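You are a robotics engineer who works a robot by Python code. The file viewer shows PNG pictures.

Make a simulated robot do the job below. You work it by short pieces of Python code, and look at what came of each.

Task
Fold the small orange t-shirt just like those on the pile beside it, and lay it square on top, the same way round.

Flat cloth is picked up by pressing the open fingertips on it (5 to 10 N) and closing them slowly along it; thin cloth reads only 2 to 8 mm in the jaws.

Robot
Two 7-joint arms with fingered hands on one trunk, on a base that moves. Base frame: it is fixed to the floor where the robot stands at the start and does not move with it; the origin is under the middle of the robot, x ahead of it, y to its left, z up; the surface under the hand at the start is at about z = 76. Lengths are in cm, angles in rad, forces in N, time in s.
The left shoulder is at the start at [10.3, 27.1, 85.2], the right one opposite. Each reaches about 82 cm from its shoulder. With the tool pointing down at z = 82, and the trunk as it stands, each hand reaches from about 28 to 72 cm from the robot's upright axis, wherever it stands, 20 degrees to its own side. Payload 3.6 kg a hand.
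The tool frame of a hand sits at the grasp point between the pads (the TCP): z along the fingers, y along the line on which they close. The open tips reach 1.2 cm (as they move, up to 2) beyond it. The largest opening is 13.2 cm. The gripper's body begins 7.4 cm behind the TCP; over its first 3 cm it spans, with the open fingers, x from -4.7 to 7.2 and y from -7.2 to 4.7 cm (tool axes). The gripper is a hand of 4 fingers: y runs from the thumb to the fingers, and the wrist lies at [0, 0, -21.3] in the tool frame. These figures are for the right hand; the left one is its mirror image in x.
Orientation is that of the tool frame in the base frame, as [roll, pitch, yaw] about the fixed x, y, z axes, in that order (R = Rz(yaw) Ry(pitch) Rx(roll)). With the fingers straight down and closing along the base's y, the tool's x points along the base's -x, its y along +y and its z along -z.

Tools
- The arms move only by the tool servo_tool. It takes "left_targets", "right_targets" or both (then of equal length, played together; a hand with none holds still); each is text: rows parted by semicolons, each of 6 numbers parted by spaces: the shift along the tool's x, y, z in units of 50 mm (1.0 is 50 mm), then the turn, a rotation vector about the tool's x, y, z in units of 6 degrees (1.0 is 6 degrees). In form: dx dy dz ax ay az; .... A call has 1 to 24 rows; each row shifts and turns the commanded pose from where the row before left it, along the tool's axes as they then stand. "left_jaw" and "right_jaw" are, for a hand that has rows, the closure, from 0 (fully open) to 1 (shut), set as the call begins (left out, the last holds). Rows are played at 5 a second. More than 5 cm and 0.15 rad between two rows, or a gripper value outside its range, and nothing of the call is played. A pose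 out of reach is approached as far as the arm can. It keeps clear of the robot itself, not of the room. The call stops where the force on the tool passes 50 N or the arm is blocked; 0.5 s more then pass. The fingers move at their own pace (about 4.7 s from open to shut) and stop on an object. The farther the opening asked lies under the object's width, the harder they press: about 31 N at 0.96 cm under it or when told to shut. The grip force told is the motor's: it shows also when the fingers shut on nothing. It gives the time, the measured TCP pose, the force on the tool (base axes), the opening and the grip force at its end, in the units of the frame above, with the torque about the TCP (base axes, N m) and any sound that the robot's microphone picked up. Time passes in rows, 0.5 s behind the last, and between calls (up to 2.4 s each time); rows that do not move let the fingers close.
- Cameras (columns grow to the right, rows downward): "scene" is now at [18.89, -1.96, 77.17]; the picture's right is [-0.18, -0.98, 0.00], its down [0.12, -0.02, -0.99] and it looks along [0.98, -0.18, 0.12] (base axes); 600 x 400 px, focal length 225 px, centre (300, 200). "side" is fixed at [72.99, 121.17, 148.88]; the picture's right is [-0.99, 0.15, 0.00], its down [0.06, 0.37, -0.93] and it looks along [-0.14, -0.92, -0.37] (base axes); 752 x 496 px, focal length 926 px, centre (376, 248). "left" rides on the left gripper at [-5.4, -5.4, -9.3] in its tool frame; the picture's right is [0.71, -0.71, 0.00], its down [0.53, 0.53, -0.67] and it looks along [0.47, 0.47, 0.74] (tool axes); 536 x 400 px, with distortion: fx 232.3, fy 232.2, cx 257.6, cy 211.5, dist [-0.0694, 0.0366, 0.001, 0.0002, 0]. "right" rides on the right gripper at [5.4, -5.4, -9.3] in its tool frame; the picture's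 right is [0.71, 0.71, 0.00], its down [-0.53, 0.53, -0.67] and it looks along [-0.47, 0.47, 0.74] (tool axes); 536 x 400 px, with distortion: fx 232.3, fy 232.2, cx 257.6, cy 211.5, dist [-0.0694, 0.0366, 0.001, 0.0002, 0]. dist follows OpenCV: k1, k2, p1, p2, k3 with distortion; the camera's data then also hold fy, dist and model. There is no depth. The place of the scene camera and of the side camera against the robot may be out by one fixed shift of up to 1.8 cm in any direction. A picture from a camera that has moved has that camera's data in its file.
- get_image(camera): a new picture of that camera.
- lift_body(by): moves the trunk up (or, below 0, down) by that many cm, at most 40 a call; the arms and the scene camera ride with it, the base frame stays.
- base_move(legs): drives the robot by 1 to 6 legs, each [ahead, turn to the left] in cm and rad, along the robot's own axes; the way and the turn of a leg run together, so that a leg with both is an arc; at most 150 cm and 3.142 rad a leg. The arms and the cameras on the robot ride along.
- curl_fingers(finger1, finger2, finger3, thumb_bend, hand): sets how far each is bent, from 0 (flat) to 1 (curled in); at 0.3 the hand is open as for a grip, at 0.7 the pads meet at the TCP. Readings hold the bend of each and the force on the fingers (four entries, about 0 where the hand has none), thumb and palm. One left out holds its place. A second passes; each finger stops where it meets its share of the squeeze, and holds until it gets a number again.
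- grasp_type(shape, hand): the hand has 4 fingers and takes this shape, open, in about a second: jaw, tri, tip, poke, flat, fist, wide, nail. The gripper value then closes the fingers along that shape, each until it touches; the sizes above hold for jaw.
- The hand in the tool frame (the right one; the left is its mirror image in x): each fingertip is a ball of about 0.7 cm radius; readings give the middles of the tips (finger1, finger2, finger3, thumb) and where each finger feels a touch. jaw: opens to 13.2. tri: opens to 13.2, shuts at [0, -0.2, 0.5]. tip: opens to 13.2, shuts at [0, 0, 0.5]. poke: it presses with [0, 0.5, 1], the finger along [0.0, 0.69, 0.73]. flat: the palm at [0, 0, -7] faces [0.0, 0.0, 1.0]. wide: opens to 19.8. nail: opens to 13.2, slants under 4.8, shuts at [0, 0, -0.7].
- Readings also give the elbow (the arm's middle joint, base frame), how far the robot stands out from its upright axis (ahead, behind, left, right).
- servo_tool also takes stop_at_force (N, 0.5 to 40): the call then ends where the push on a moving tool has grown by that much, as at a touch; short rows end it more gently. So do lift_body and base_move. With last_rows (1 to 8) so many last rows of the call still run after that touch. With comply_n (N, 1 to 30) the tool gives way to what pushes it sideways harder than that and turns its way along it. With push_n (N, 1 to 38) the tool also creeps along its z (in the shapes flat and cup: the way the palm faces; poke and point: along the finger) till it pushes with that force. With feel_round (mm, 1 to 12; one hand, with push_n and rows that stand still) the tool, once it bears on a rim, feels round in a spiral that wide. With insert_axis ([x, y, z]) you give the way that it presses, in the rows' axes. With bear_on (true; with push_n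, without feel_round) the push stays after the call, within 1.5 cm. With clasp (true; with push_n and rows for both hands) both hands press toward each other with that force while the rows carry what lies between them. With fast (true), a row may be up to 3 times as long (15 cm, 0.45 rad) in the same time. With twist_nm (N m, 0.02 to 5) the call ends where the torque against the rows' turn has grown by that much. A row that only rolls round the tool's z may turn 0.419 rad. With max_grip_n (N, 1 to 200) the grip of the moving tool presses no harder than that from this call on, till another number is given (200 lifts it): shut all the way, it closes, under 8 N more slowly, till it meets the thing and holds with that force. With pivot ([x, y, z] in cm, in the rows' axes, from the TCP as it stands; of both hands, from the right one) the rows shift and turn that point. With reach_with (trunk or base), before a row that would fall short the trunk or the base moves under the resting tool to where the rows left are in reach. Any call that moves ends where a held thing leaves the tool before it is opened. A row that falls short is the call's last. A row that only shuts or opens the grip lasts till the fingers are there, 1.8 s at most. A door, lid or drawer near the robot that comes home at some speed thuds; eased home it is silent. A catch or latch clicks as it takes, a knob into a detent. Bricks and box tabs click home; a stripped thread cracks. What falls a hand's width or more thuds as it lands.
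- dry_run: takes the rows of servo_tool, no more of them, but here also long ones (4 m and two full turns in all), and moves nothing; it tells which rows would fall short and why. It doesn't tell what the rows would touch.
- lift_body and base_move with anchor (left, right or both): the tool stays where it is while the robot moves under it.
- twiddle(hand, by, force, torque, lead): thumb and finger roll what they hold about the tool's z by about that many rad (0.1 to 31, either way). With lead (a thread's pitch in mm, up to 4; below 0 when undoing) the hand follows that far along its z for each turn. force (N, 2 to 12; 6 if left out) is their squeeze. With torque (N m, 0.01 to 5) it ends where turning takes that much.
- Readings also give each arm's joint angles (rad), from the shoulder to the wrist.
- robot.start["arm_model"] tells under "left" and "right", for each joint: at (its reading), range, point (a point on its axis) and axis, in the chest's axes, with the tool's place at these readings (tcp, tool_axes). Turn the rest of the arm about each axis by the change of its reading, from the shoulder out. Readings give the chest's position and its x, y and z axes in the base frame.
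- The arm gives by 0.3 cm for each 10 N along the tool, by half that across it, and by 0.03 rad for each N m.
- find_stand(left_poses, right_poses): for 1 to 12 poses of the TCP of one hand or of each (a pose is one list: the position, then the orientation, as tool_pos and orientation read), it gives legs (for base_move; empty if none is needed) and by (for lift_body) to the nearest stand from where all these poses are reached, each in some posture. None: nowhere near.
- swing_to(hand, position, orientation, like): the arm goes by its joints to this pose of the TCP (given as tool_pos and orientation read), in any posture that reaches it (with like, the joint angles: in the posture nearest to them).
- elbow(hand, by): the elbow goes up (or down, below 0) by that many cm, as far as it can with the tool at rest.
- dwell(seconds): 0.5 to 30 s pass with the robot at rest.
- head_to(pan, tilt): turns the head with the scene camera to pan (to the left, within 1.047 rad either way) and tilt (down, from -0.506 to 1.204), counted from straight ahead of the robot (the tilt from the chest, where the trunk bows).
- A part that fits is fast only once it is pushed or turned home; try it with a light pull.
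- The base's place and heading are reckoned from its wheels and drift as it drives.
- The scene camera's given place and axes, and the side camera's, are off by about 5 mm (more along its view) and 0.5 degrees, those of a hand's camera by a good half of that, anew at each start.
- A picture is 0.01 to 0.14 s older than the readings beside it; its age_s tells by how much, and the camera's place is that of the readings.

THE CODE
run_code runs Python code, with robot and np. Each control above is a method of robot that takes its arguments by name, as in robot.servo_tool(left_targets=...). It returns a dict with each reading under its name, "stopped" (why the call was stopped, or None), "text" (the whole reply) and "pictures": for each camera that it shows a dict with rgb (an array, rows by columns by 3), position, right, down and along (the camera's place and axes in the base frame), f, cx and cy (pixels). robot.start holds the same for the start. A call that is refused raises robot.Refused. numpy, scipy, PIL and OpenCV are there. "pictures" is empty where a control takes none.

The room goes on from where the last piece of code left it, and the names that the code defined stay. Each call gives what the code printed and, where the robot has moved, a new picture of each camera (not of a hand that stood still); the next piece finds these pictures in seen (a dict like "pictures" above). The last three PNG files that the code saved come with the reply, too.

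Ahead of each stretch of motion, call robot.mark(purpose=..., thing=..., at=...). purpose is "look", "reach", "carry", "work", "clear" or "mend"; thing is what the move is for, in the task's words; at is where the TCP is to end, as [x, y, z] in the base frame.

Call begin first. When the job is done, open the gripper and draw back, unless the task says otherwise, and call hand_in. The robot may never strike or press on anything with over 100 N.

Request:
begin()

```text
The code runs in /workdir/runs/start0.
time_s: 0.0
left_tool_pos: [42.97, 11.65, 100.75]
left_orientation: [-3.14, 0.002, -3.14]
left_force: [0.0, 0.0, 0.0]
left_ft_torque: [0.0, 0.0, 0.0]
left_opening: 13.2
left_finger_force: 0.1
left_shape: jaw
left_bend: [0.3, 0.3, 0.3, 0.3]
left_finger forces: [0.0, 0.1, 0.1, 0.1, 0.0, 0.0]
left_fingertips: [[-7.31, 0.0, 0.54], [0.0, 7.31, 0.46], [7.3, -0.03, 0.52], [-0.02, -7.27, 0.53]]
left_joint angles: [2.843, 0.881, -1.712, 1.279, -0.679, 1.909, -0.538]
left_elbow: [27.71, 33.41, 110.49]
right_tool_pos: [48.02, -28.47, 102.39]
right_orientation: [3.133, 0.0, -3.14]
right_force: [0.0, 0.0, 0.0]
right_ft_torque: [0.0, 0.0, 0.0]
right_opening: 13.2
right_finger_force: 0.0
right_shape: jaw
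right_bend: [0.3, 0.3, 0.3, 0.3]
right_finger forces: [0.0, 0.0, 0.1, 0.1, 0.0, 0.0]
right_fingertips: [[7.21, 0.03, 0.46], [0.02, 7.18, 0.49], [-7.23, 0.01, 0.54], [0.0, -7.31, 0.46]]
right_joint angles: [2.906, 1.094, -2.028, 1.115, -0.773, 2.016, 2.117]
right_elbow: [25.39, -39.91, 109.51]
trunk travel left (down, up): [-10.0, 57.6]
robot x, y, heading: [0.3, 0.34, -0.003]
stands out: [56.0, 25.0, 41.0, 48.0]
chest position: [6.73, 0.01, 82.28]
chest axes: [[0.9485, 0.0, -0.3169], [0.0, 1.0, 0.0], [0.3169, 0.0, 0.9485]]
head pan, tilt: [-0.183, -0.126]
at 0 s; pictures: scene, right, left, side
```

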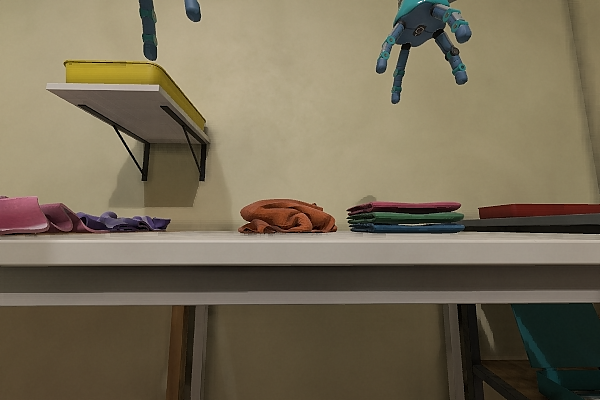

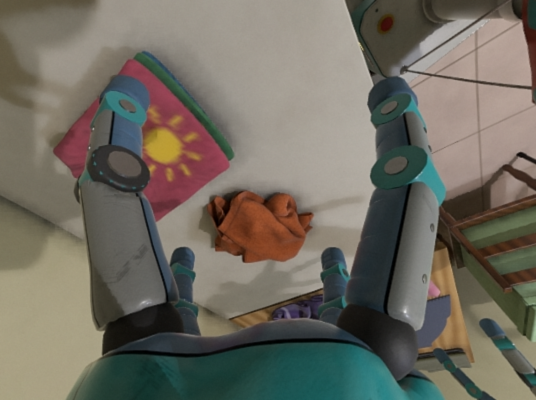

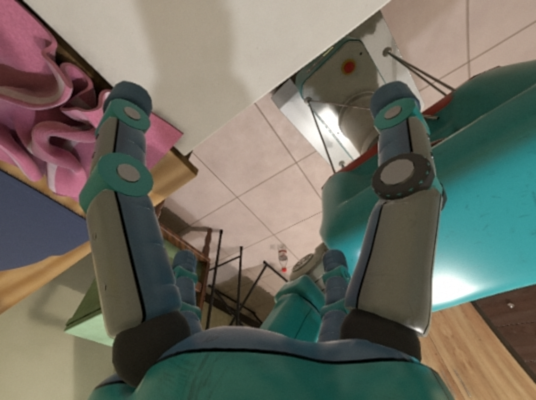

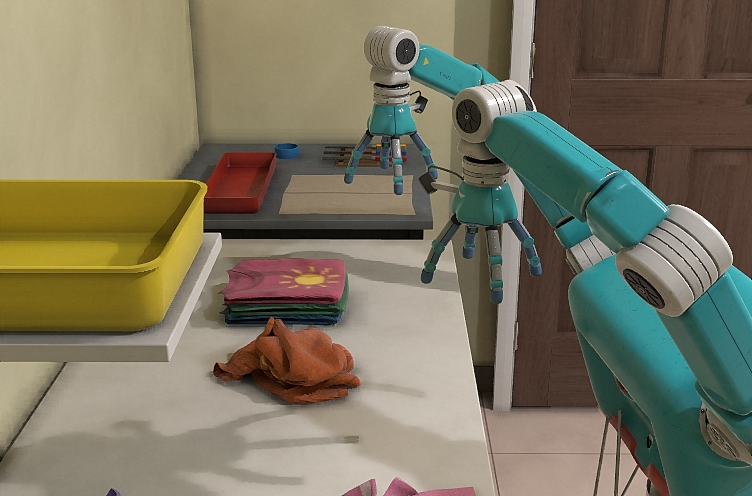

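```python
import numpy as np, cv2
from PIL import Image
print(robot.start.keys())
for k,v in robot.start['pictures'].items():
    print(k,{a:(b if a!='rgb' else b.shape) for a,b in v.items()})
print(robot.start['arm_model'])
def save(img,name,crop=None,s=1):
    if crop is not None:
        x0,y0,x1,y1=crop; img=img[y0:y1,x0:x1]
    img=cv2.resize(np.ascontiguousarray(img),None,fx=s,fy=s,interpolation=cv2.INTER_CUBIC)
    Image.fromarray(img).save(name)
P=robot.start['pictures']
save(P['side']['rgb'],'a.png',(190,230,400,420),5)
save(P['right']['rgb'],'b.png',(30,30,340,290),4)
save(P['scene']['rgb'],'c.png',(220,170,500,260),5)
```

```text
dict_keys(['stopped', 'text', 'time_s', 'left_tool_pos', 'left_orientation', 'left_force', 'left_ft_torque', 'left_opening', 'left_finger_force', 'left_shape', 'left_bend', 'left_finger forces', 'left_fingertips', 'left_joint angles', 'left_elbow', 'right_tool_pos', 'right_orientation', 'right_force', 'right_ft_torque', 'right_opening', 'right_finger_force', 'right_shape', 'right_bend', 'right_finger forces', 'right_fingertips', 'right_joint angles', 'right_elbow', 'trunk travel left (down, up)', 'robot x, y, heading', 'stands out', 'chest position', 'chest axes', 'head pan, tilt', 'pictures', 'arm_model'])
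scene {'position': array([18.89, -1.96, 77.17]), 'right': array([-1.824e-01, -9.832e-01,  2.000e-04]), 'down': array([ 0.1215, -0.0227, -0.9923]), 'along': array([ 0.9757, -0.181 ,  0.1236]), 'f': 225.1, 'cx': 300.0, 'cy': 200.0, 'age_s': 0.039, 'rgb': (400, 600, 3)}
right {'position': array([ 42.61, -33.99, 111.59]), 'right': array([-0.7082,  0.706 ,  0.0055]), 'down': array([0.5241, 0.5206, 0.674 ]), 'along': array([ 0.4729,  0.4803, -0.7387]), 'f': 232.3, 'cx': 257.6, 'cy': 211.5, 'fy': 232.2, 'dist': array([-0.0694,  0.0366,  0.001 ,  0.0002,  0.    ]), 'model': 'radial', 'age_s': 0.039, 'rgb': (400, 536, 3)}
left {'position': array([ 48.39,   6.34, 110.11]), 'right': array([-0.7064, -0.7078, -0.0011]), 'down': array([-0.529 ,  0.527 ,  0.6651]), 'along': array([-0.4703,  0.4704, -0.7467]), 'f': 232.3, 'cx': 257.6, 'cy': 211.5, 'fy': 232.2, 'dist': array([-0.0694,  0.0366,  0.001 ,  0.0002,  0.    ]), 'model': 'radial', 'age_s': 0.032, 'rgb': (400, 536, 3)}
side {'position': array([ 72.99, 121.17, 148.88]), 'right': array([-0.9882,  0.1532,  0.    ]), 'down': array([ 0.0569,  0.367 , -0.9285]), 'along': array([-0.1422, -0.9175, -0.3713]), 'f': 925.5, 'cx': 376.0, 'cy': 248.0, 'age_s': 0.101, 'rgb': (496, 752, 3)}
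{'left': {'at': [2.84262, 0.88209, -1.7113, 1.27863, -0.67841, 1.90869, -0.53791], 'range': [[-1.15192, 2.96706], [-0.40143, 2.56563], [-2.56563, 2.56563], [0.03491, 2.51327], [-2.86234, 2.86234], [-2.00713, 2.00713], [-3.00197, 3.00197]], 'point': [[1.86, 21.46, 0.12], [2.45, 27.1, 3.88], [4.75, 29.81, 12.54], [10.95, 33.41, 33.37], [14.63, 27.54, 40.12], [21.53, 11.7, 49.34], [23.29, 11.69, 44.13]], 'axis': [[0.0003, -0.9553, -0.2955], [-0.956, -0.087, 0.2803], [-0.245, -0.2893, -0.9254], [0.9239, 0.2197, -0.3133], [-0.352, 0.8089, -0.471], [0.8134, 0.5133, 0.2736], [-0.3201, 0.0024, 0.9474]], 'slides': [False, False, False, False, False, False, False], 'tcp': [28.34, 11.65, 29.17], 'tool_axes': [[-0.9474, -0.0011, -0.3201], [-0.0003, 1.0, -0.0026], [0.3201, -0.0024, -0.9474]]}, 'right': {'at': [2.90545, 1.0938, -2.02842, 1.11509, -0.77301, 2.01673, 2.11708], 'range': [[-1.15192, 2.96706], [-0.40143, 2.56563], [-2.56563, 2.56563], [0.03491, 2.51327], [-2.86234, 2.86234], [-2.00713, 2.00713], [-3.00197, 3.00197]], 'point': [[1.86, -21.46, 0.12], [2.33, -27.09, 3.91], [3.86, -31.58, 11.98], [9.11, -39.86, 31.71], [14.24, -37.79, 39.64], [25.83, -28.66, 52.52], [27.58, -28.61, 47.31]], 'axis': [[-0.0003, -0.9553, 0.2955], [0.9725, -0.0692, -0.2225], [0.1631, -0.4798, 0.8621], [-0.7989, 0.4485, 0.4008], [0.5916, 0.466, 0.6579], [-0.4962, 0.8537, -0.1584], [0.3181, 0.009, -0.948]], 'slides': [False, False, False, False, False, False, False], 'tcp': [32.6, -28.47, 32.34], 'tool_axes': [[-0.948, -0.0014, -0.3182], [-0.0042, 1.0, 0.0081], [0.3181, 0.009, -0.948]]}}
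at 0 s; pictures: a.png, b.png, c.png
```

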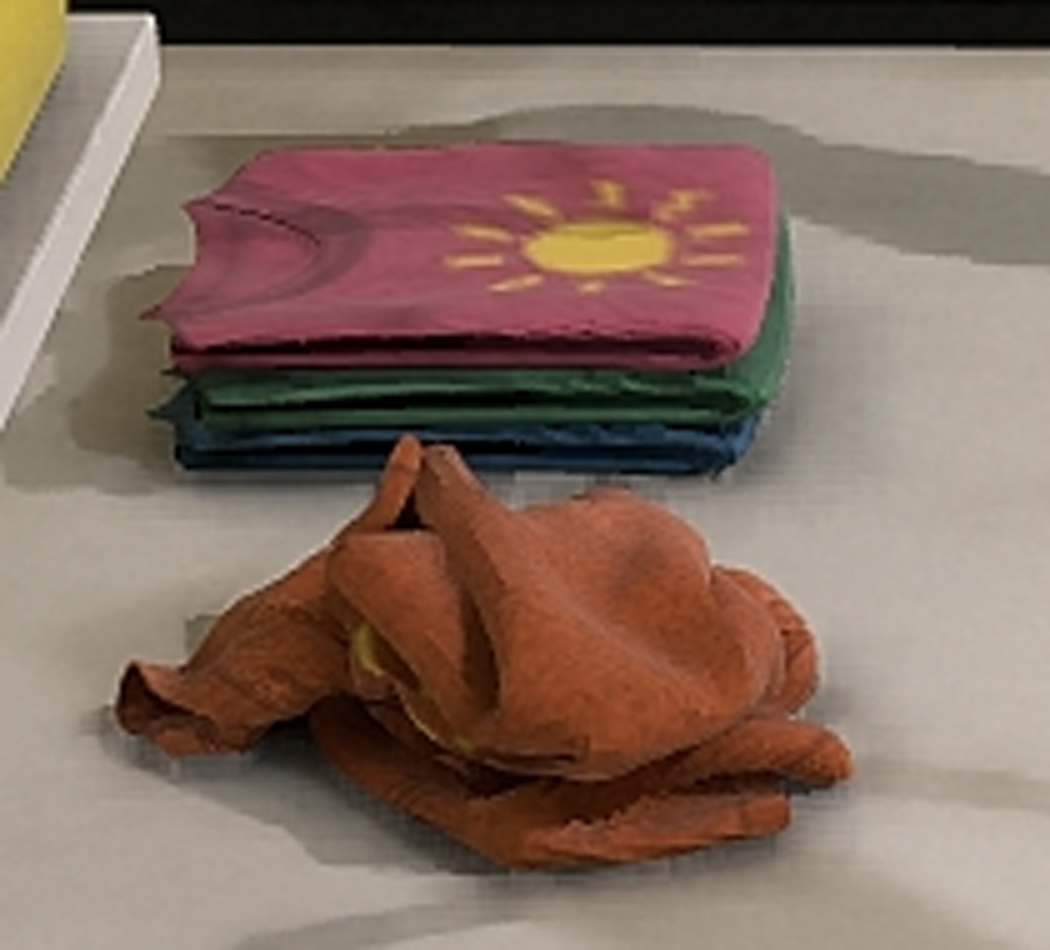

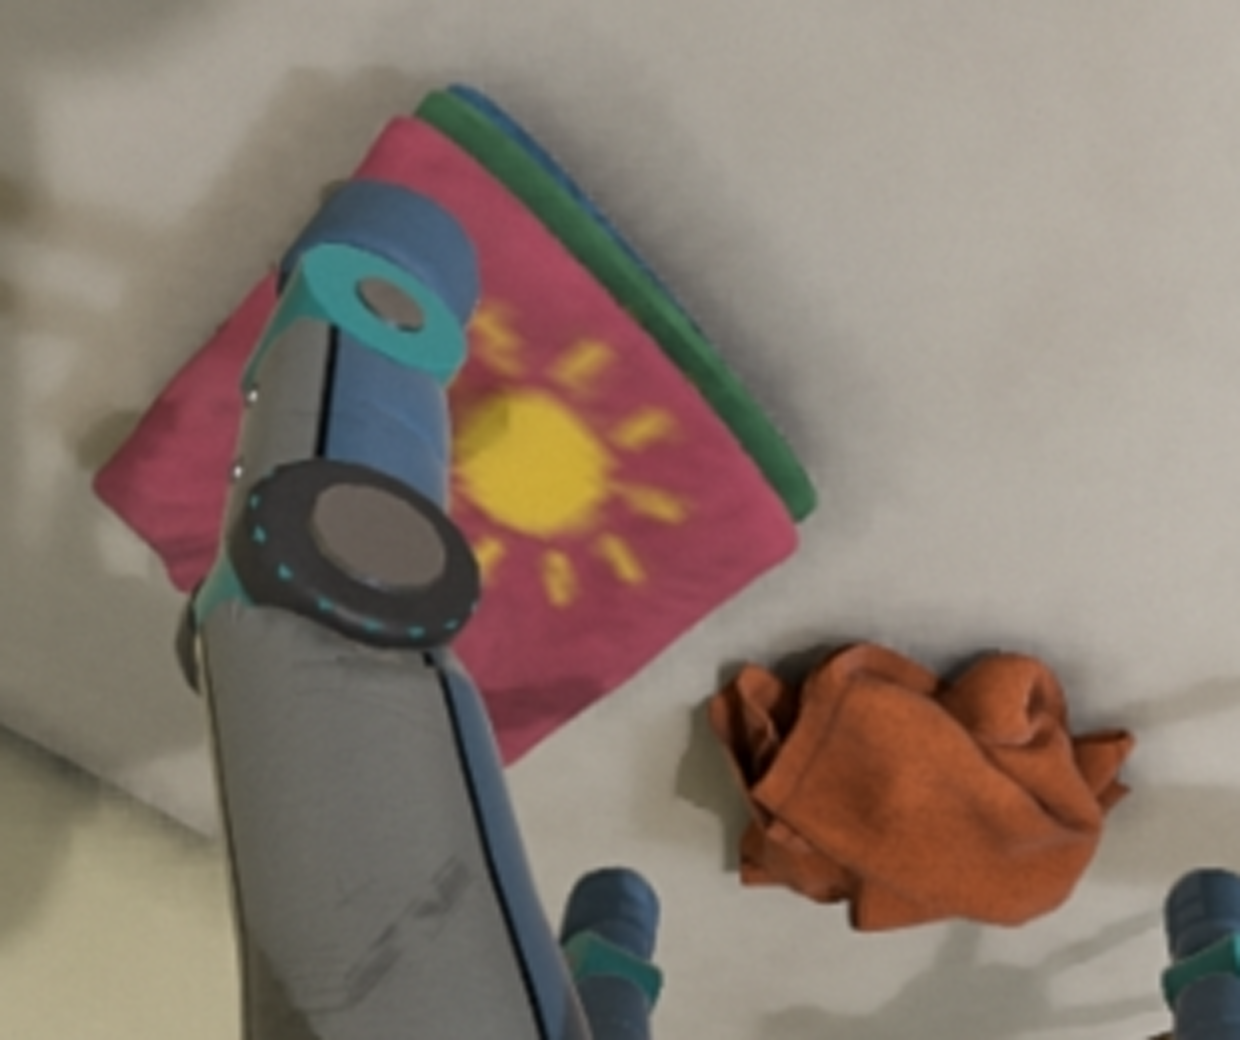

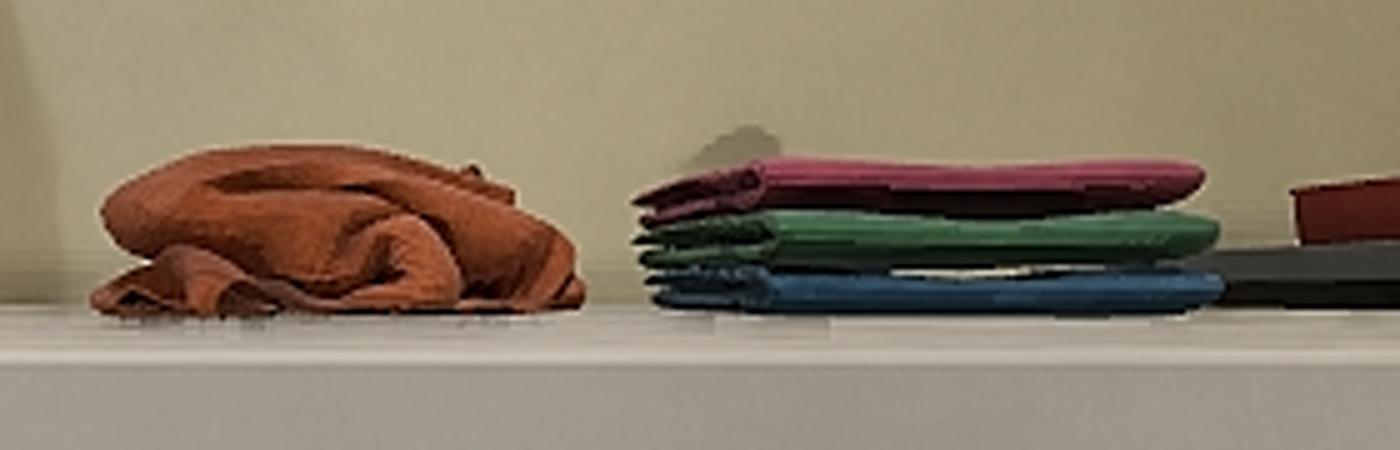

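```python
from scipy.spatial.transform import Rotation as Rot
def ray(c,u,v):
    if 'dist' in c and c.get('dist') is not None:
        K=np.array([[c['f'],0,c['cx']],[0,c.get('fy',c['f']),c['cy']],[0,0,1]])
        p=cv2.undistortPointsIter(np.array([[[u,v]]],float),K,np.array(c['dist'],float),None,None,(3,100,1e-9))[0,0]
        x,y=p
    else:
        x=(u-c['cx'])/c['f']; y=(v-c['cy'])/c['f']
    d=np.array(c['along'])+x*np.array(c['right'])+y*np.array(c['down'])
    return np.array(c['position'],float),d/np.linalg.norm(d)
def onz(c,u,v,z=76):
    o,d=ray(c,u,v); return o+d*(z-o[2])/d[2]
def proj(c,P):
    P=np.atleast_2d(np.array(P,float))-c['position']
    Z=P@c['along']; x=P@c['right']/Z; y=P@c['down']/Z
    if 'dist' in c and c.get('dist') is not None:
        k1,k2,p1,p2,k3=c['dist']; r2=x*x+y*y; s=1+k1*r2+k2*r2*r2+k3*r2**3
        x,y=x*s+2*p1*x*y+p2*(r2+2*x*x), y*s+p1*(r2+2*y*y)+2*p2*x*y
    return np.stack([c['cx']+c['f']*x,c['cy']+c.get('fy',c['f'])*y],-1)
def tri(*obs):
    A=np.zeros((3,3));b=np.zeros(3);R=[]
    for c,u,v in obs:
        o,d=ray(c,u,v);M=np.eye(3)-np.outer(d,d);A+=M;b+=M@o;R.append((o,M))
    p=np.linalg.solve(A,b)
    return p.round(2),[round(float(np.linalg.norm(M@(p-o))),2) for o,M in R]
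def ortho(c,x0=25,x1=95,y0=-55,y1=35,z=76,s=12,grid=5):
    # top view: up=+x, left=+y
    xs=x1-(np.arange(int((x1-x0)*s))+.5)/s; ys=y1-(np.arange(int((y1-y0)*s))+.5)/s
    X,Y=np.meshgrid(xs,ys,indexing='ij')
    W=np.stack([X.ravel(),Y.ravel(),np.full(X.size,z)],-1)
    uv=proj(c,W); Z=(W-c['position'])@c['along']; uv[Z<1]=-10
    uv=uv.reshape(X.shape+(2,)).astype(np.float32)
    im=cv2.remap(c['rgb'],uv[...,0],uv[...,1],cv2.INTER_CUBIC)
    if grid:
        ov=im.copy()
        for x in range(int(np.ceil(x0/grid))*grid,int(x1)+1,grid):
            r=int((x1-x)*s); cv2.line(ov,(0,r),(im.shape[1],r),(0,255,255),1)
        for y in range(int(np.ceil(y0/grid))*grid,int(y1)+1,grid):
            r=int((y1-y)*s); cv2.line(ov,(r,0),(r,im.shape[0]),(0,255,255),1)
        im=cv2.addWeighted(im,.8,ov,.2,0)
        for x in range(int(np.ceil(x0/grid))*grid,int(x1)+1,grid):
            cv2.putText(im,str(x),(2,int((x1-x)*s)-2),0,.45,(0,0,255),1)
        for y in range(int(np.ceil(y0/grid))*grid,int(y1)+1,grid):
            cv2.putText(im,str(y),(int((y1-y)*s)+2,12),0,.45,(0,0,255),1)
    return im
P0=P
sd,rt,sc,lf=P['side'],P['right'],P['scene'],P['left']
print('pink near-left',tri((sd,190+745/5,230+340/5),(rt,30+797/4,30+545/4),(sc,220+765/5,170+165/5)))
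print('pink near-right',tri((sd,190+765/5,230+152/5),(rt,30+400/4,30+120/4),(sc,220+1203/5,170+168/5)))
print('pink far-right',tri((sd,190+265/5,230+155/5),(rt,30+95/4,30+485/4)))
print('sun',tri((sd,190+597/5,230+247/5),(rt,30+535/4,30+462/4)))
for n,(u,v) in dict(front_far=(452,240),front_near=(497,495),back_near=(0,460),back_mid=(65,365),far_l=(222,239)).items(): print(n,onz(sd,u,v).round(1))
print('shelf',tri((sd,221,234),(sc,159,85)), tri((sd,168,346),(sc,47,84)))
Image.fromarray(ortho(sd,25,100,-60,50,s=9)).save('a.png')
Image.fromarray(ortho(rt,25,100,-60,50,s=9)).save('b.png')
Image.fromarray(ortho(rt,45,80,-45,-10,z=81,s=25)).save('c.png')
```

```text
pink near-left (array([ 57.72, -23.52,  81.73]), [0.72, 0.72, 0.38])
pink near-right (array([ 55.05, -40.22,  81.8 ]), [0.79, 0.7, 0.41])
pink far-right (array([ 73.43, -43.45,  81.63]), [0.54, 0.54])
sun (array([ 61.75, -32.59,  81.56]), [0.44, 0.44])
front_far [ 28.1 -61.   76. ]
front_near [42.8 27.1 76. ]
back_near [107.    9.4  76. ]
back_mid [102.4 -16.4  76. ]
far_l [ 77.4 -69.3  76. ]
shelf (array([ 75.32,  22.55, 111.76]), [0.02, 0.02]) (array([ 79.78,  49.  , 111.75]), [0.01, 0.01])
at 0 s; pictures: a.png, b.png, c.png
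```

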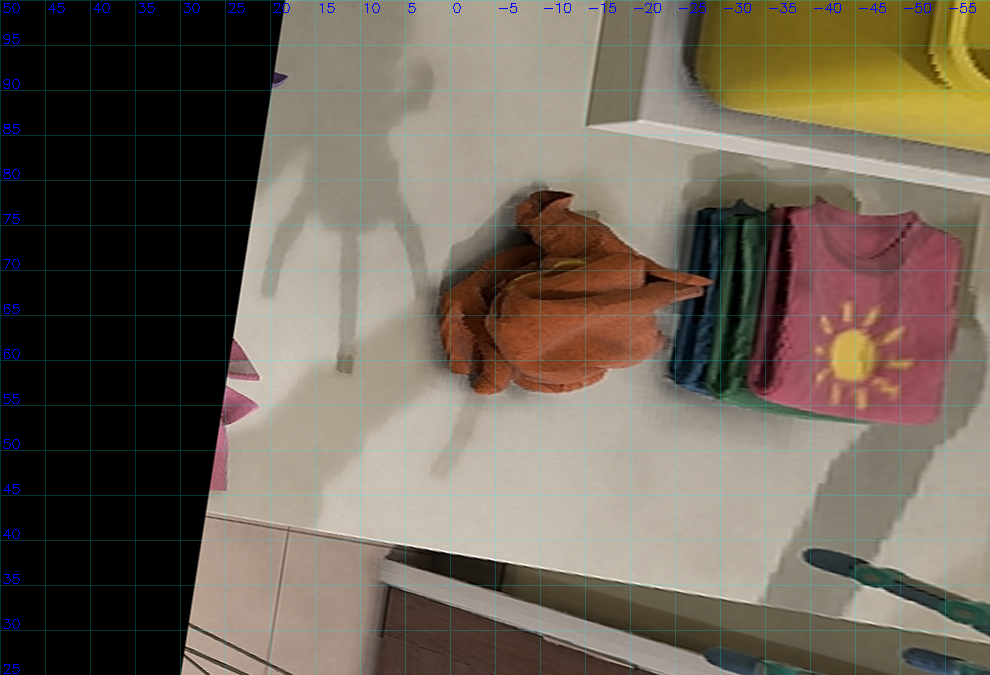

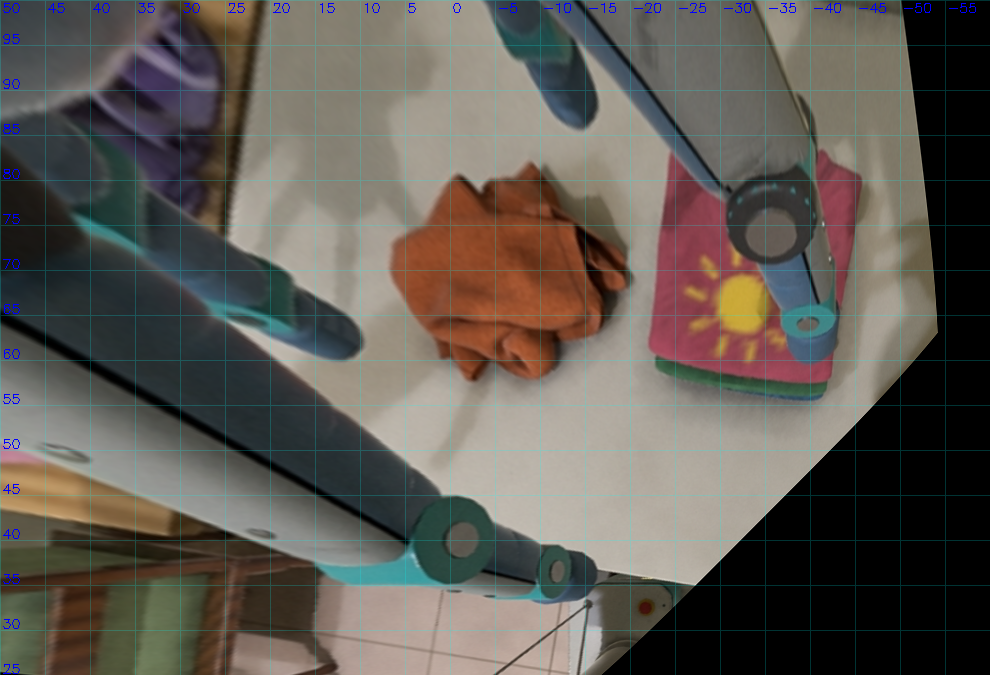

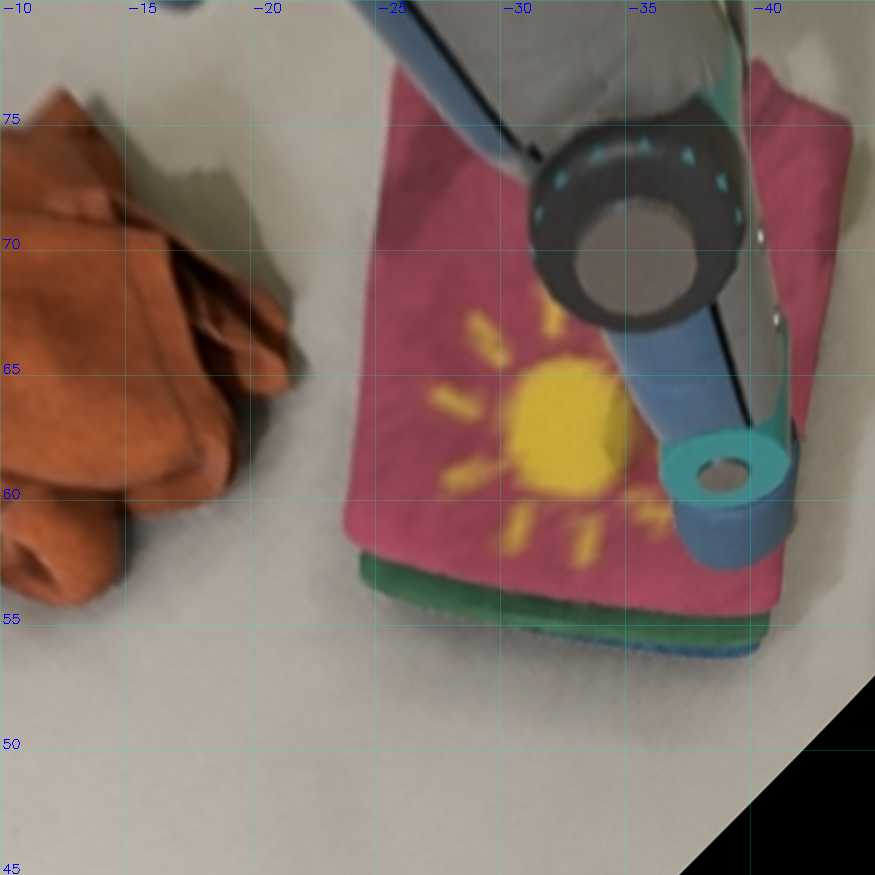

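```python
robot.mark(purpose="reach",thing="small orange t-shirt",at=[53.5,-35.5,102])
r=robot.base_move(legs=[[9,-0.16]])
print(r['text'])
r=robot.lift_body(by=30,anchor='both')
print(r['text'])
r=robot.head_to(pan=0.08,tilt=0.55)
print(r['text'])
```

```text
time_s: 1.5
left_tool_pos: [53.12, 4.56, 100.77]
left_orientation: [-3.14, 0.002, 2.983]
left_force: [-0.1, 0.3, 0.0]
left_ft_torque: [-0.05, -0.01, 0.0]
left_opening: 13.2
left_finger_force: 0.0
left_shape: jaw
left_bend: [0.3, 0.3, 0.3, 0.3]
left_finger forces: [0.0, 0.1, 0.1, 0.1, 0.0, 0.1]
left_fingertips: [[-7.31, 0.0, 0.54], [0.0, 7.31, 0.46], [7.3, -0.03, 0.52], [-0.02, -7.27, 0.53]]
left_joint angles: [2.841, 0.881, -1.71, 1.279, -0.677, 1.909, -0.538]
left_elbow: [41.6, 28.51, 110.48]
right_tool_pos: [51.67, -35.81, 102.45]
right_orientation: [3.133, 0.0, 2.983]
right_force: [0.0, 0.1, 0.1]
right_ft_torque: [-0.02, 0.0, 0.0]
right_opening: 13.2
right_finger_force: 0.1
right_shape: jaw
right_bend: [0.3, 0.3, 0.3, 0.3]
right_finger forces: [0.0, 0.0, 0.0, 0.0, 0.0, 0.0]
right_fingertips: [[7.21, 0.03, 0.46], [0.02, 7.18, 0.49], [-7.23, 0.01, 0.54], [0.0, -7.31, 0.46]]
right_joint angles: [2.906, 1.094, -2.028, 1.115, -0.773, 2.019, 2.119]
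right_elbow: [27.6, -43.5, 109.48]
trunk travel left (down, up): [-10.0, 57.6]
robot x, y, heading: [8.91, -0.09, -0.16]
stands out: [56.0, 26.0, 41.0, 48.0]
chest position: [15.5, -1.15, 82.29]
chest axes: [[0.9364, -0.1515, -0.3167], [0.1597, 0.9872, 0.0002], [0.3126, -0.0508, 0.9485]]
head pan, tilt: [-0.183, -0.126]
time_s: 6.6
left_tool_pos: [53.11, 4.6, 100.7]
left_orientation: [-3.135, -0.002, 2.981]
left_force: [0.0, 0.1, -0.2]
left_ft_torque: [-0.03, 0.0, 0.0]
left_opening: 13.2
left_finger_force: 0.0
left_shape: jaw
left_bend: [0.3, 0.3, 0.3, 0.3]
left_finger forces: [0.1, 0.1, 0.1, 0.1, 0.0, 0.0]
left_fingertips: [[-7.31, 0.0, 0.54], [0.0, 7.31, 0.46], [7.3, -0.03, 0.52], [-0.02, -7.27, 0.53]]
left_joint angles: [2.199, 0.803, -1.965, 1.799, -0.948, 1.112, -0.456]
left_elbow: [43.09, 29.61, 133.3]
right_tool_pos: [51.71, -35.81, 102.34]
right_orientation: [3.137, -0.002, 2.985]
right_force: [0.3, 0.0, 0.1]
right_ft_torque: [0.01, 0.04, 0.0]
right_opening: 13.2
right_finger_force: 0.1
right_shape: jaw
right_bend: [0.3, 0.3, 0.3, 0.3]
right_finger forces: [0.1, 0.0, 0.0, 0.0, 0.0, 0.1]
right_fingertips: [[7.21, 0.03, 0.46], [0.02, 7.18, 0.49], [-7.23, 0.01, 0.54], [0.0, -7.31, 0.46]]
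right_joint angles: [2.241, 1.096, -2.224, 1.689, -0.909, 1.176, 2.211]
right_elbow: [26.38, -46.6, 133.19]
trunk travel left (down, up): [-40.0, 27.6]
robot x, y, heading: [8.91, -0.09, -0.16]
stands out: [56.0, 26.0, 42.0, 51.0]
chest position: [9.8, -0.21, 112.15]
chest axes: [[0.9864, -0.1594, -0.0396], [0.1596, 0.9872, 0.0], [0.0391, -0.0064, 0.9992]]
head pan, tilt: [-0.183, -0.126]
time_s: 8.1
left_tool_pos: [53.13, 4.62, 100.76]
left_orientation: [-3.135, -0.002, 2.981]
left_force: [-0.1, 0.2, -0.1]
left_ft_torque: [-0.04, -0.01, 0.0]
left_opening: 13.2
left_finger_force: 0.0
left_shape: jaw
left_bend: [0.3, 0.3, 0.3, 0.3]
left_finger forces: [0.1, 0.0, 0.0, 0.0, 0.0, 0.0]
left_fingertips: [[-7.31, 0.0, 0.54], [0.0, 7.31, 0.46], [7.3, -0.03, 0.52], [-0.02, -7.27, 0.53]]
left_joint angles: [2.201, 0.805, -1.963, 1.799, -0.946, 1.114, -0.456]
left_elbow: [43.09, 29.61, 133.3]
right_tool_pos: [51.7, -35.81, 102.44]
right_orientation: [3.137, -0.002, 2.985]
right_force: [0.5, 0.0, 0.2]
right_ft_torque: [0.0, 0.07, 0.0]
right_opening: 13.2
right_finger_force: 0.0
right_shape: jaw
right_bend: [0.3, 0.3, 0.3, 0.3]
right_finger forces: [0.1, 0.0, 0.0, 0.2, 0.1, 0.0]
right_fingertips: [[7.21, 0.03, 0.46], [0.02, 7.18, 0.49], [-7.23, 0.01, 0.54], [0.0, -7.31, 0.46]]
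right_joint angles: [2.241, 1.096, -2.224, 1.688, -0.909, 1.178, 2.211]
right_elbow: [26.38, -46.6, 133.19]
trunk travel left (down, up): [-40.0, 27.6]
robot x, y, heading: [8.91, -0.09, -0.16]
stands out: [56.0, 26.0, 42.0, 51.0]
chest position: [9.79, -0.2, 112.15]
chest axes: [[0.9864, -0.1595, -0.0395], [0.1596, 0.9872, 0.0], [0.039, -0.0063, 0.9992]]
head pan, tilt: [0.08, 0.548]
at 8 s; pictures: scene, right, left, side
```

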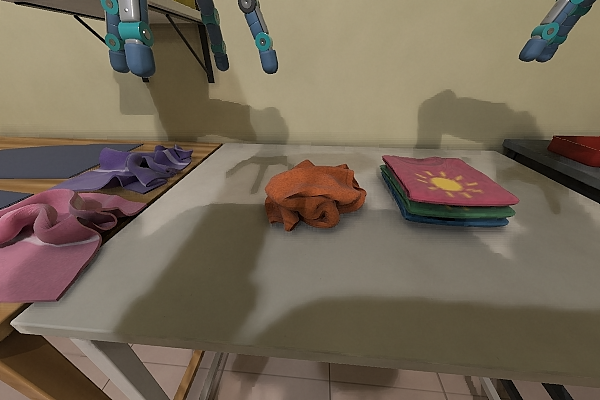

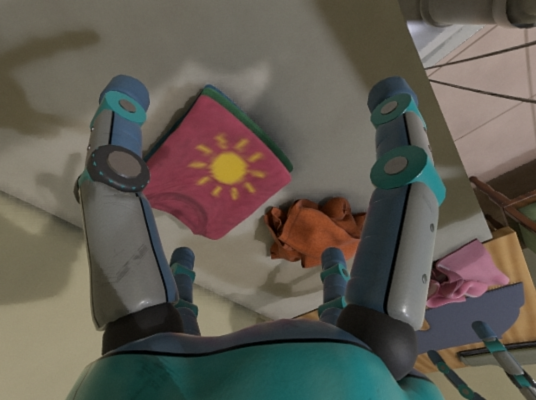

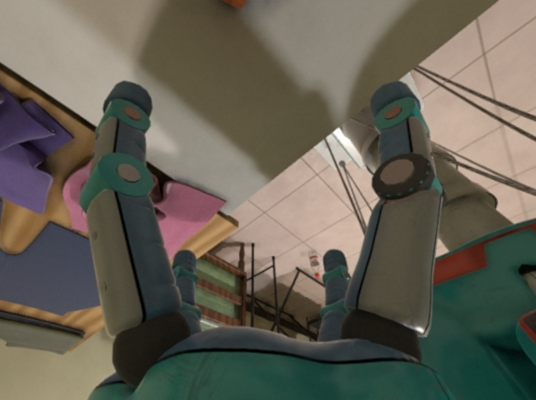

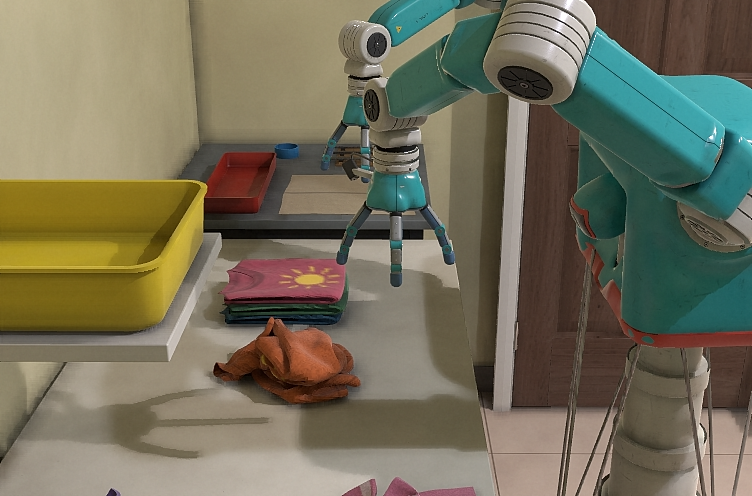

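```python
TH=-0.16
RT=Rot.from_euler('z',TH).as_matrix()
def T2B(p): return RT@np.array(p,float)
def B2T(p): return RT.T@np.array(p,float)
def camT(c):
    c=dict(c)
    for k in ('position','right','down','along'): c[k]=B2T(c[k])
    return c
S={k:camT(v) for k,v in seen.items()}
S1=S
last=r
for k,v in S.items(): print(k,v['position'].round(2),v['along'].round(3))
Image.fromarray(ortho(S['scene'],30,110,-60,50,s=9)).save('a.png')
Image.fromarray(ortho(S['right'],50,90,-40,20,z=81.5,s=18)).save('b.png')
save(S['scene']['rgb'],'c.png',(250,140,530,250),5)
```

```text
scene [ 27.29   2.22 100.68] [ 0.85   0.068 -0.522]
right [ 51.37 -32.59 111.65] [ 0.471  0.478 -0.742]
left [ 57.16   7.73 110.13] [-0.472  0.468 -0.747]
side [ 52.75 131.25 148.88] [ 0.006 -0.928 -0.371]
at 8 s; pictures: a.png, b.png, c.png
```

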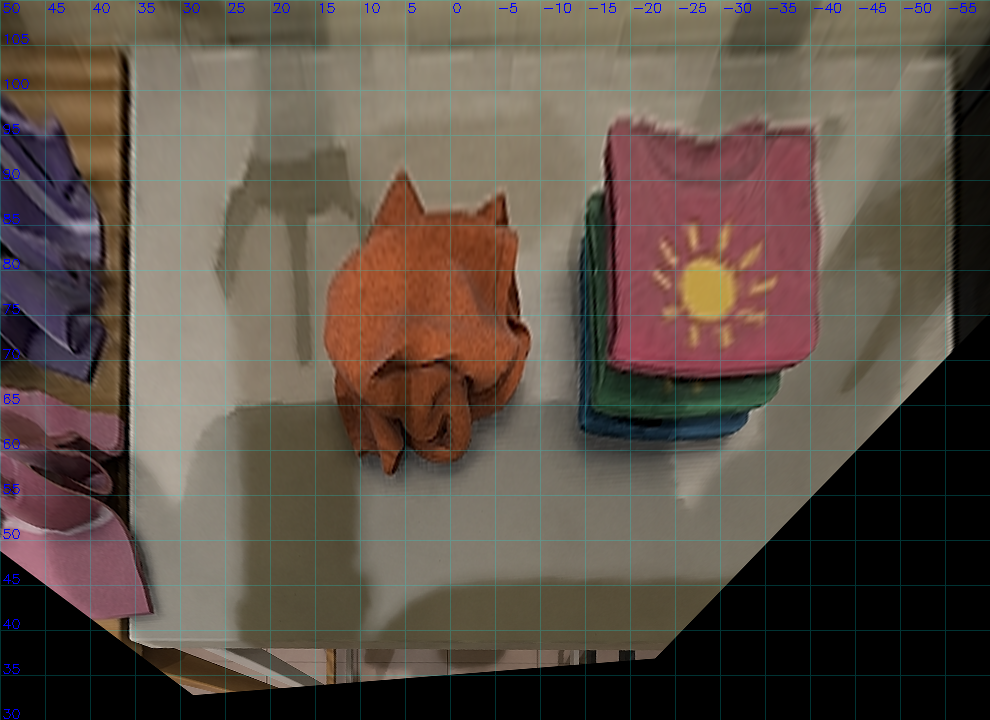

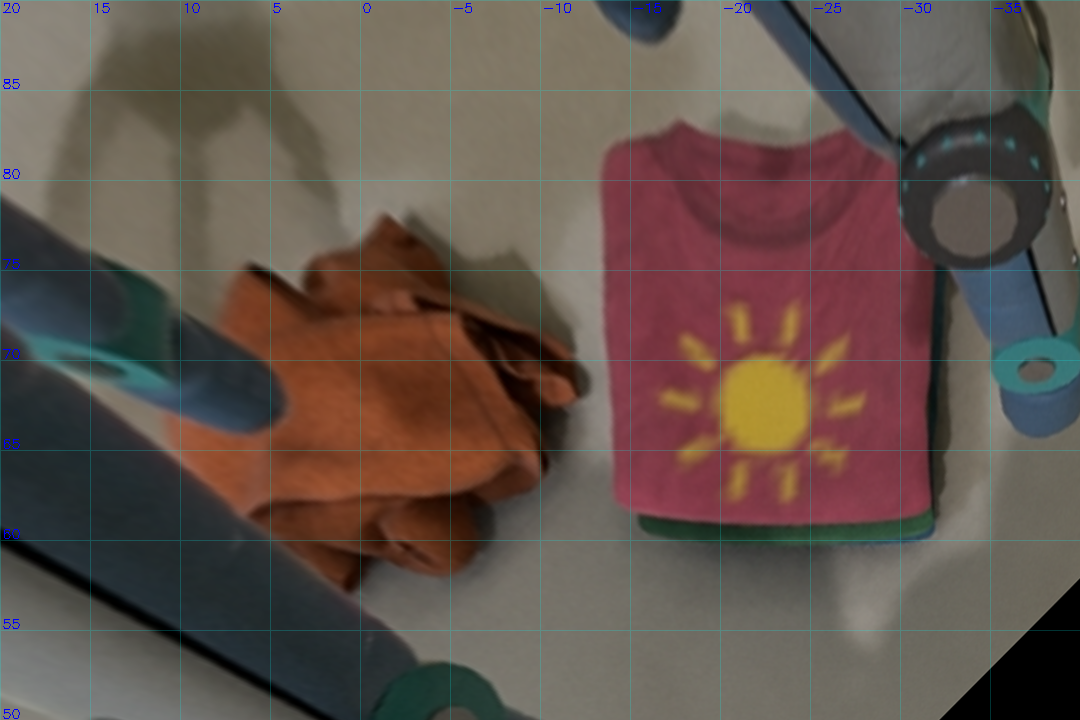

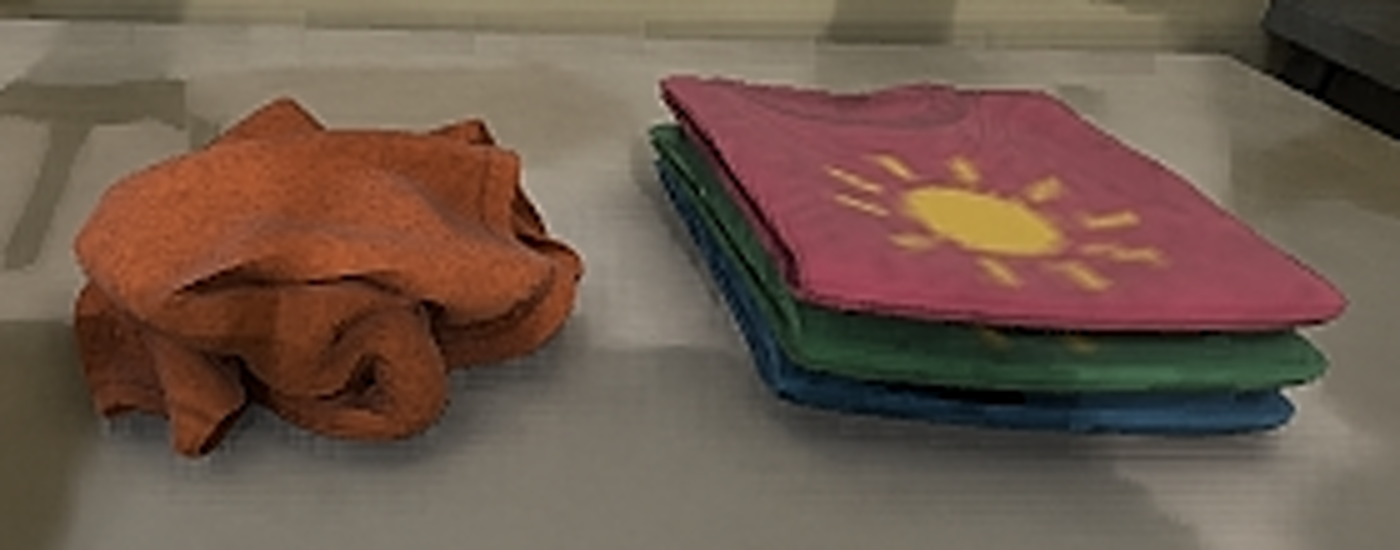

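```python
from scipy.optimize import least_squares
from scipy.spatial.transform import Slerp
AM=robot.start['arm_model']
def chest(r):
    A=np.array(r['chest axes'],float)  # rows or cols?
    return np.array(r['chest position'],float),A
def fk_chest(h,q):
    m=AM[h]; R=np.eye(3); t=np.zeros(3); pts=[]
    for i in range(7):
        a=np.array(m['axis'][i]); a=a/np.linalg.norm(a); p=np.array(m['point'][i])
        pts.append(R@p+t)
        Ri=Rot.from_rotvec(a*(q[i]-m['at'][i])).as_matrix()
        t=R@(p-Ri@p)+t; R=R@Ri
    return R@np.array(m['tcp'])+t, R@np.array(m['tool_axes']).T, pts
def fk(h,q,r=None):
    r=r or last
    c,A=chest(r); p,R,pts=fk_chest(h,q)
    return B2T(c+A.T@p), RT.T@A.T@R, [B2T(c+A.T@x) for x in pts]
def pose(h,r=None):
    r=r or last
    return B2T(r[h+'_tool_pos']), RT.T@Rot.from_euler('xyz',r[h+'_orientation']).as_matrix()
for h in ('left','right'):
    p,R,pts=fk(h,last[h+'_joint angles']); print(h,p.round(1),pose(h)[0].round(1)); print(R.round(2)); print(pose(h)[1].round(2)); print(np.array(pts).round(1))
def ik(h,p,R,q0=None,r=None,off=(0,0,0)):
    r=r or last
    q0=np.array(q0 if q0 is not None else r[h+'_joint angles'],float)
    lo,hi=np.array(AM[h]['range']).T
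    q0=np.clip(q0,lo+.021,hi-.021)
    def f(q):
        pp,RR,_=fk(h,q,r)
        return np.r_[pp+np.array(off)-p,20*Rot.from_matrix(RR@R.T).as_rotvec(),.05*(q-q0)]
    s=least_squares(f,q0,bounds=(lo+.02,hi-.02))
    return s.x,float(np.linalg.norm(s.fun[:6]))
def ori(z,y):
    z=np.array(z,float);z/=np.linalg.norm(z);y=np.array(y,float);y-=z*(y@z);y/=np.linalg.norm(y)
    return np.stack([np.cross(y,z),y,z],1)
def down(yaw=0,tilt=0,tdir=0):
    # yaw (deg) of the closing axis from +v; fingers lean by tilt (deg) toward heading tdir (deg)
    R=Rot.from_euler('z',yaw,degrees=True).as_matrix()@np.diag([-1,1,-1.])
    ax=np.array([np.sin(np.radians(tdir)),-np.cos(np.radians(tdir)),0])
    return Rot.from_rotvec(ax*np.radians(tilt)).as_matrix()@R
for h,sg in (('left',1),('right',-1)):
  for u in (40,50,60,70,80):
    print(h,u,[round(ik(h,np.array([u,sg*v,77.]),down())[1],1) for v in (-15,-5,5,15,25)],[round(ik(h,np.array([u,sg*v,77.]),down(0,30,0))[1],1) for v in (-15,-5,5,15,25)])
```

```text
left [ 51.6  13.  101. ] [ 51.7  13.  100.8]
[[-1.    0.   -0.  ]
 [ 0.    1.   -0.01]
 [ 0.   -0.01 -1.  ]]
[[-1.    0.   -0.  ]
 [ 0.    1.   -0.01]
 [ 0.   -0.01 -1.  ]]
[[ 11.6  22.8 112.2]
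 [ 13.3  28.7 115.2]
 [ 20.2  31.6 120.9]
 [ 37.8  36.1 133.3]
 [ 43.9  29.  130.8]
 [ 51.6  13.2 122.3]
 [ 51.6  13.1 116.8]]
right [ 56.6 -27.2 102.5] [ 56.7 -27.1 102.4]
[[-1. -0. -0.]
 [-0.  1.  0.]
 [ 0.  0. -1.]]
[[-1. -0. -0.]
 [-0.  1.  0.]
 [ 0.  0. -1.]]
[[ 11.6 -20.1 112.2]
 [ 13.3 -25.9 115.2]
 [ 18.6 -31.1 120.9]
 [ 33.5 -41.8 133.2]
 [ 42.2 -38.1 131.3]
 [ 56.7 -27.2 123.8]
 [ 56.6 -27.2 118.3]]
left 40 [0.0, 0.0, 0.0, 0.0, 0.0] [0.0, 0.0, 0.0, 0.0, 0.4]
left 50 [0.0, 0.0, 0.0, 0.0, 0.0] [0.0, 0.0, 0.0, 0.0, 0.0]
left 60 [3.9, 0.0, 0.0, 0.0, 0.0] [0.0, 0.0, 0.0, 0.0, 0.0]
left 70 [9.2, 5.2, 2.1, 0.0, 0.0] [4.6, 0.0, 0.0, 0.0, 0.0]
left 80 [15.2, 11.5, 8.6, 6.6, 5.6] [10.6, 6.1, 2.5, 0.0, 0.0]
right 40 [0.0, 0.0, 0.0, 2.4, 0.0] [7.0, 0.0, 0.0, 0.0, 0.7]
right 50 [0.0, 0.0, 0.0, 0.0, 0.0] [0.7, 4.0, 7.1, 0.0, 0.0]
right 60 [2.7, 0.0, 0.0, 0.0, 0.0] [0.0, 0.0, 0.0, 0.0, 0.0]
right 70 [8.1, 4.3, 1.4, 0.0, 0.0] [3.2, 0.0, 0.0, 0.0, 0.0]
right 80 [14.1, 10.6, 7.9, 6.3, 5.6] [9.3, 5.1, 1.8, 0.0, 0.0]
at 8 s; pictures: none, as the robot has not moved
```

```python
def enh(img,g=0.7):
    return (255*(img/255.)**g).astype(np.uint8)
def avg(cam,n=4):
    out=[robot.get_image(camera=cam) for i in range(n)]
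    c=camT(out[-1]['pictures'][cam]); c['rgb']=np.mean([o['pictures'][cam]['rgb'] for o in out],0).round().astype(np.uint8)
    return c
A={k:avg(k) for k in ('side','scene','right')}
save(enh(A['side']['rgb']),'a.png',(205,305,370,415),7)
save(enh(A['scene']['rgb']),'b.png',(255,150,375,240),9)
save(enh(rt['rgb']),'c.png',(200,180,320,270),9)
```

```text
at 8 s; pictures: a.png, b.png, c.png
```

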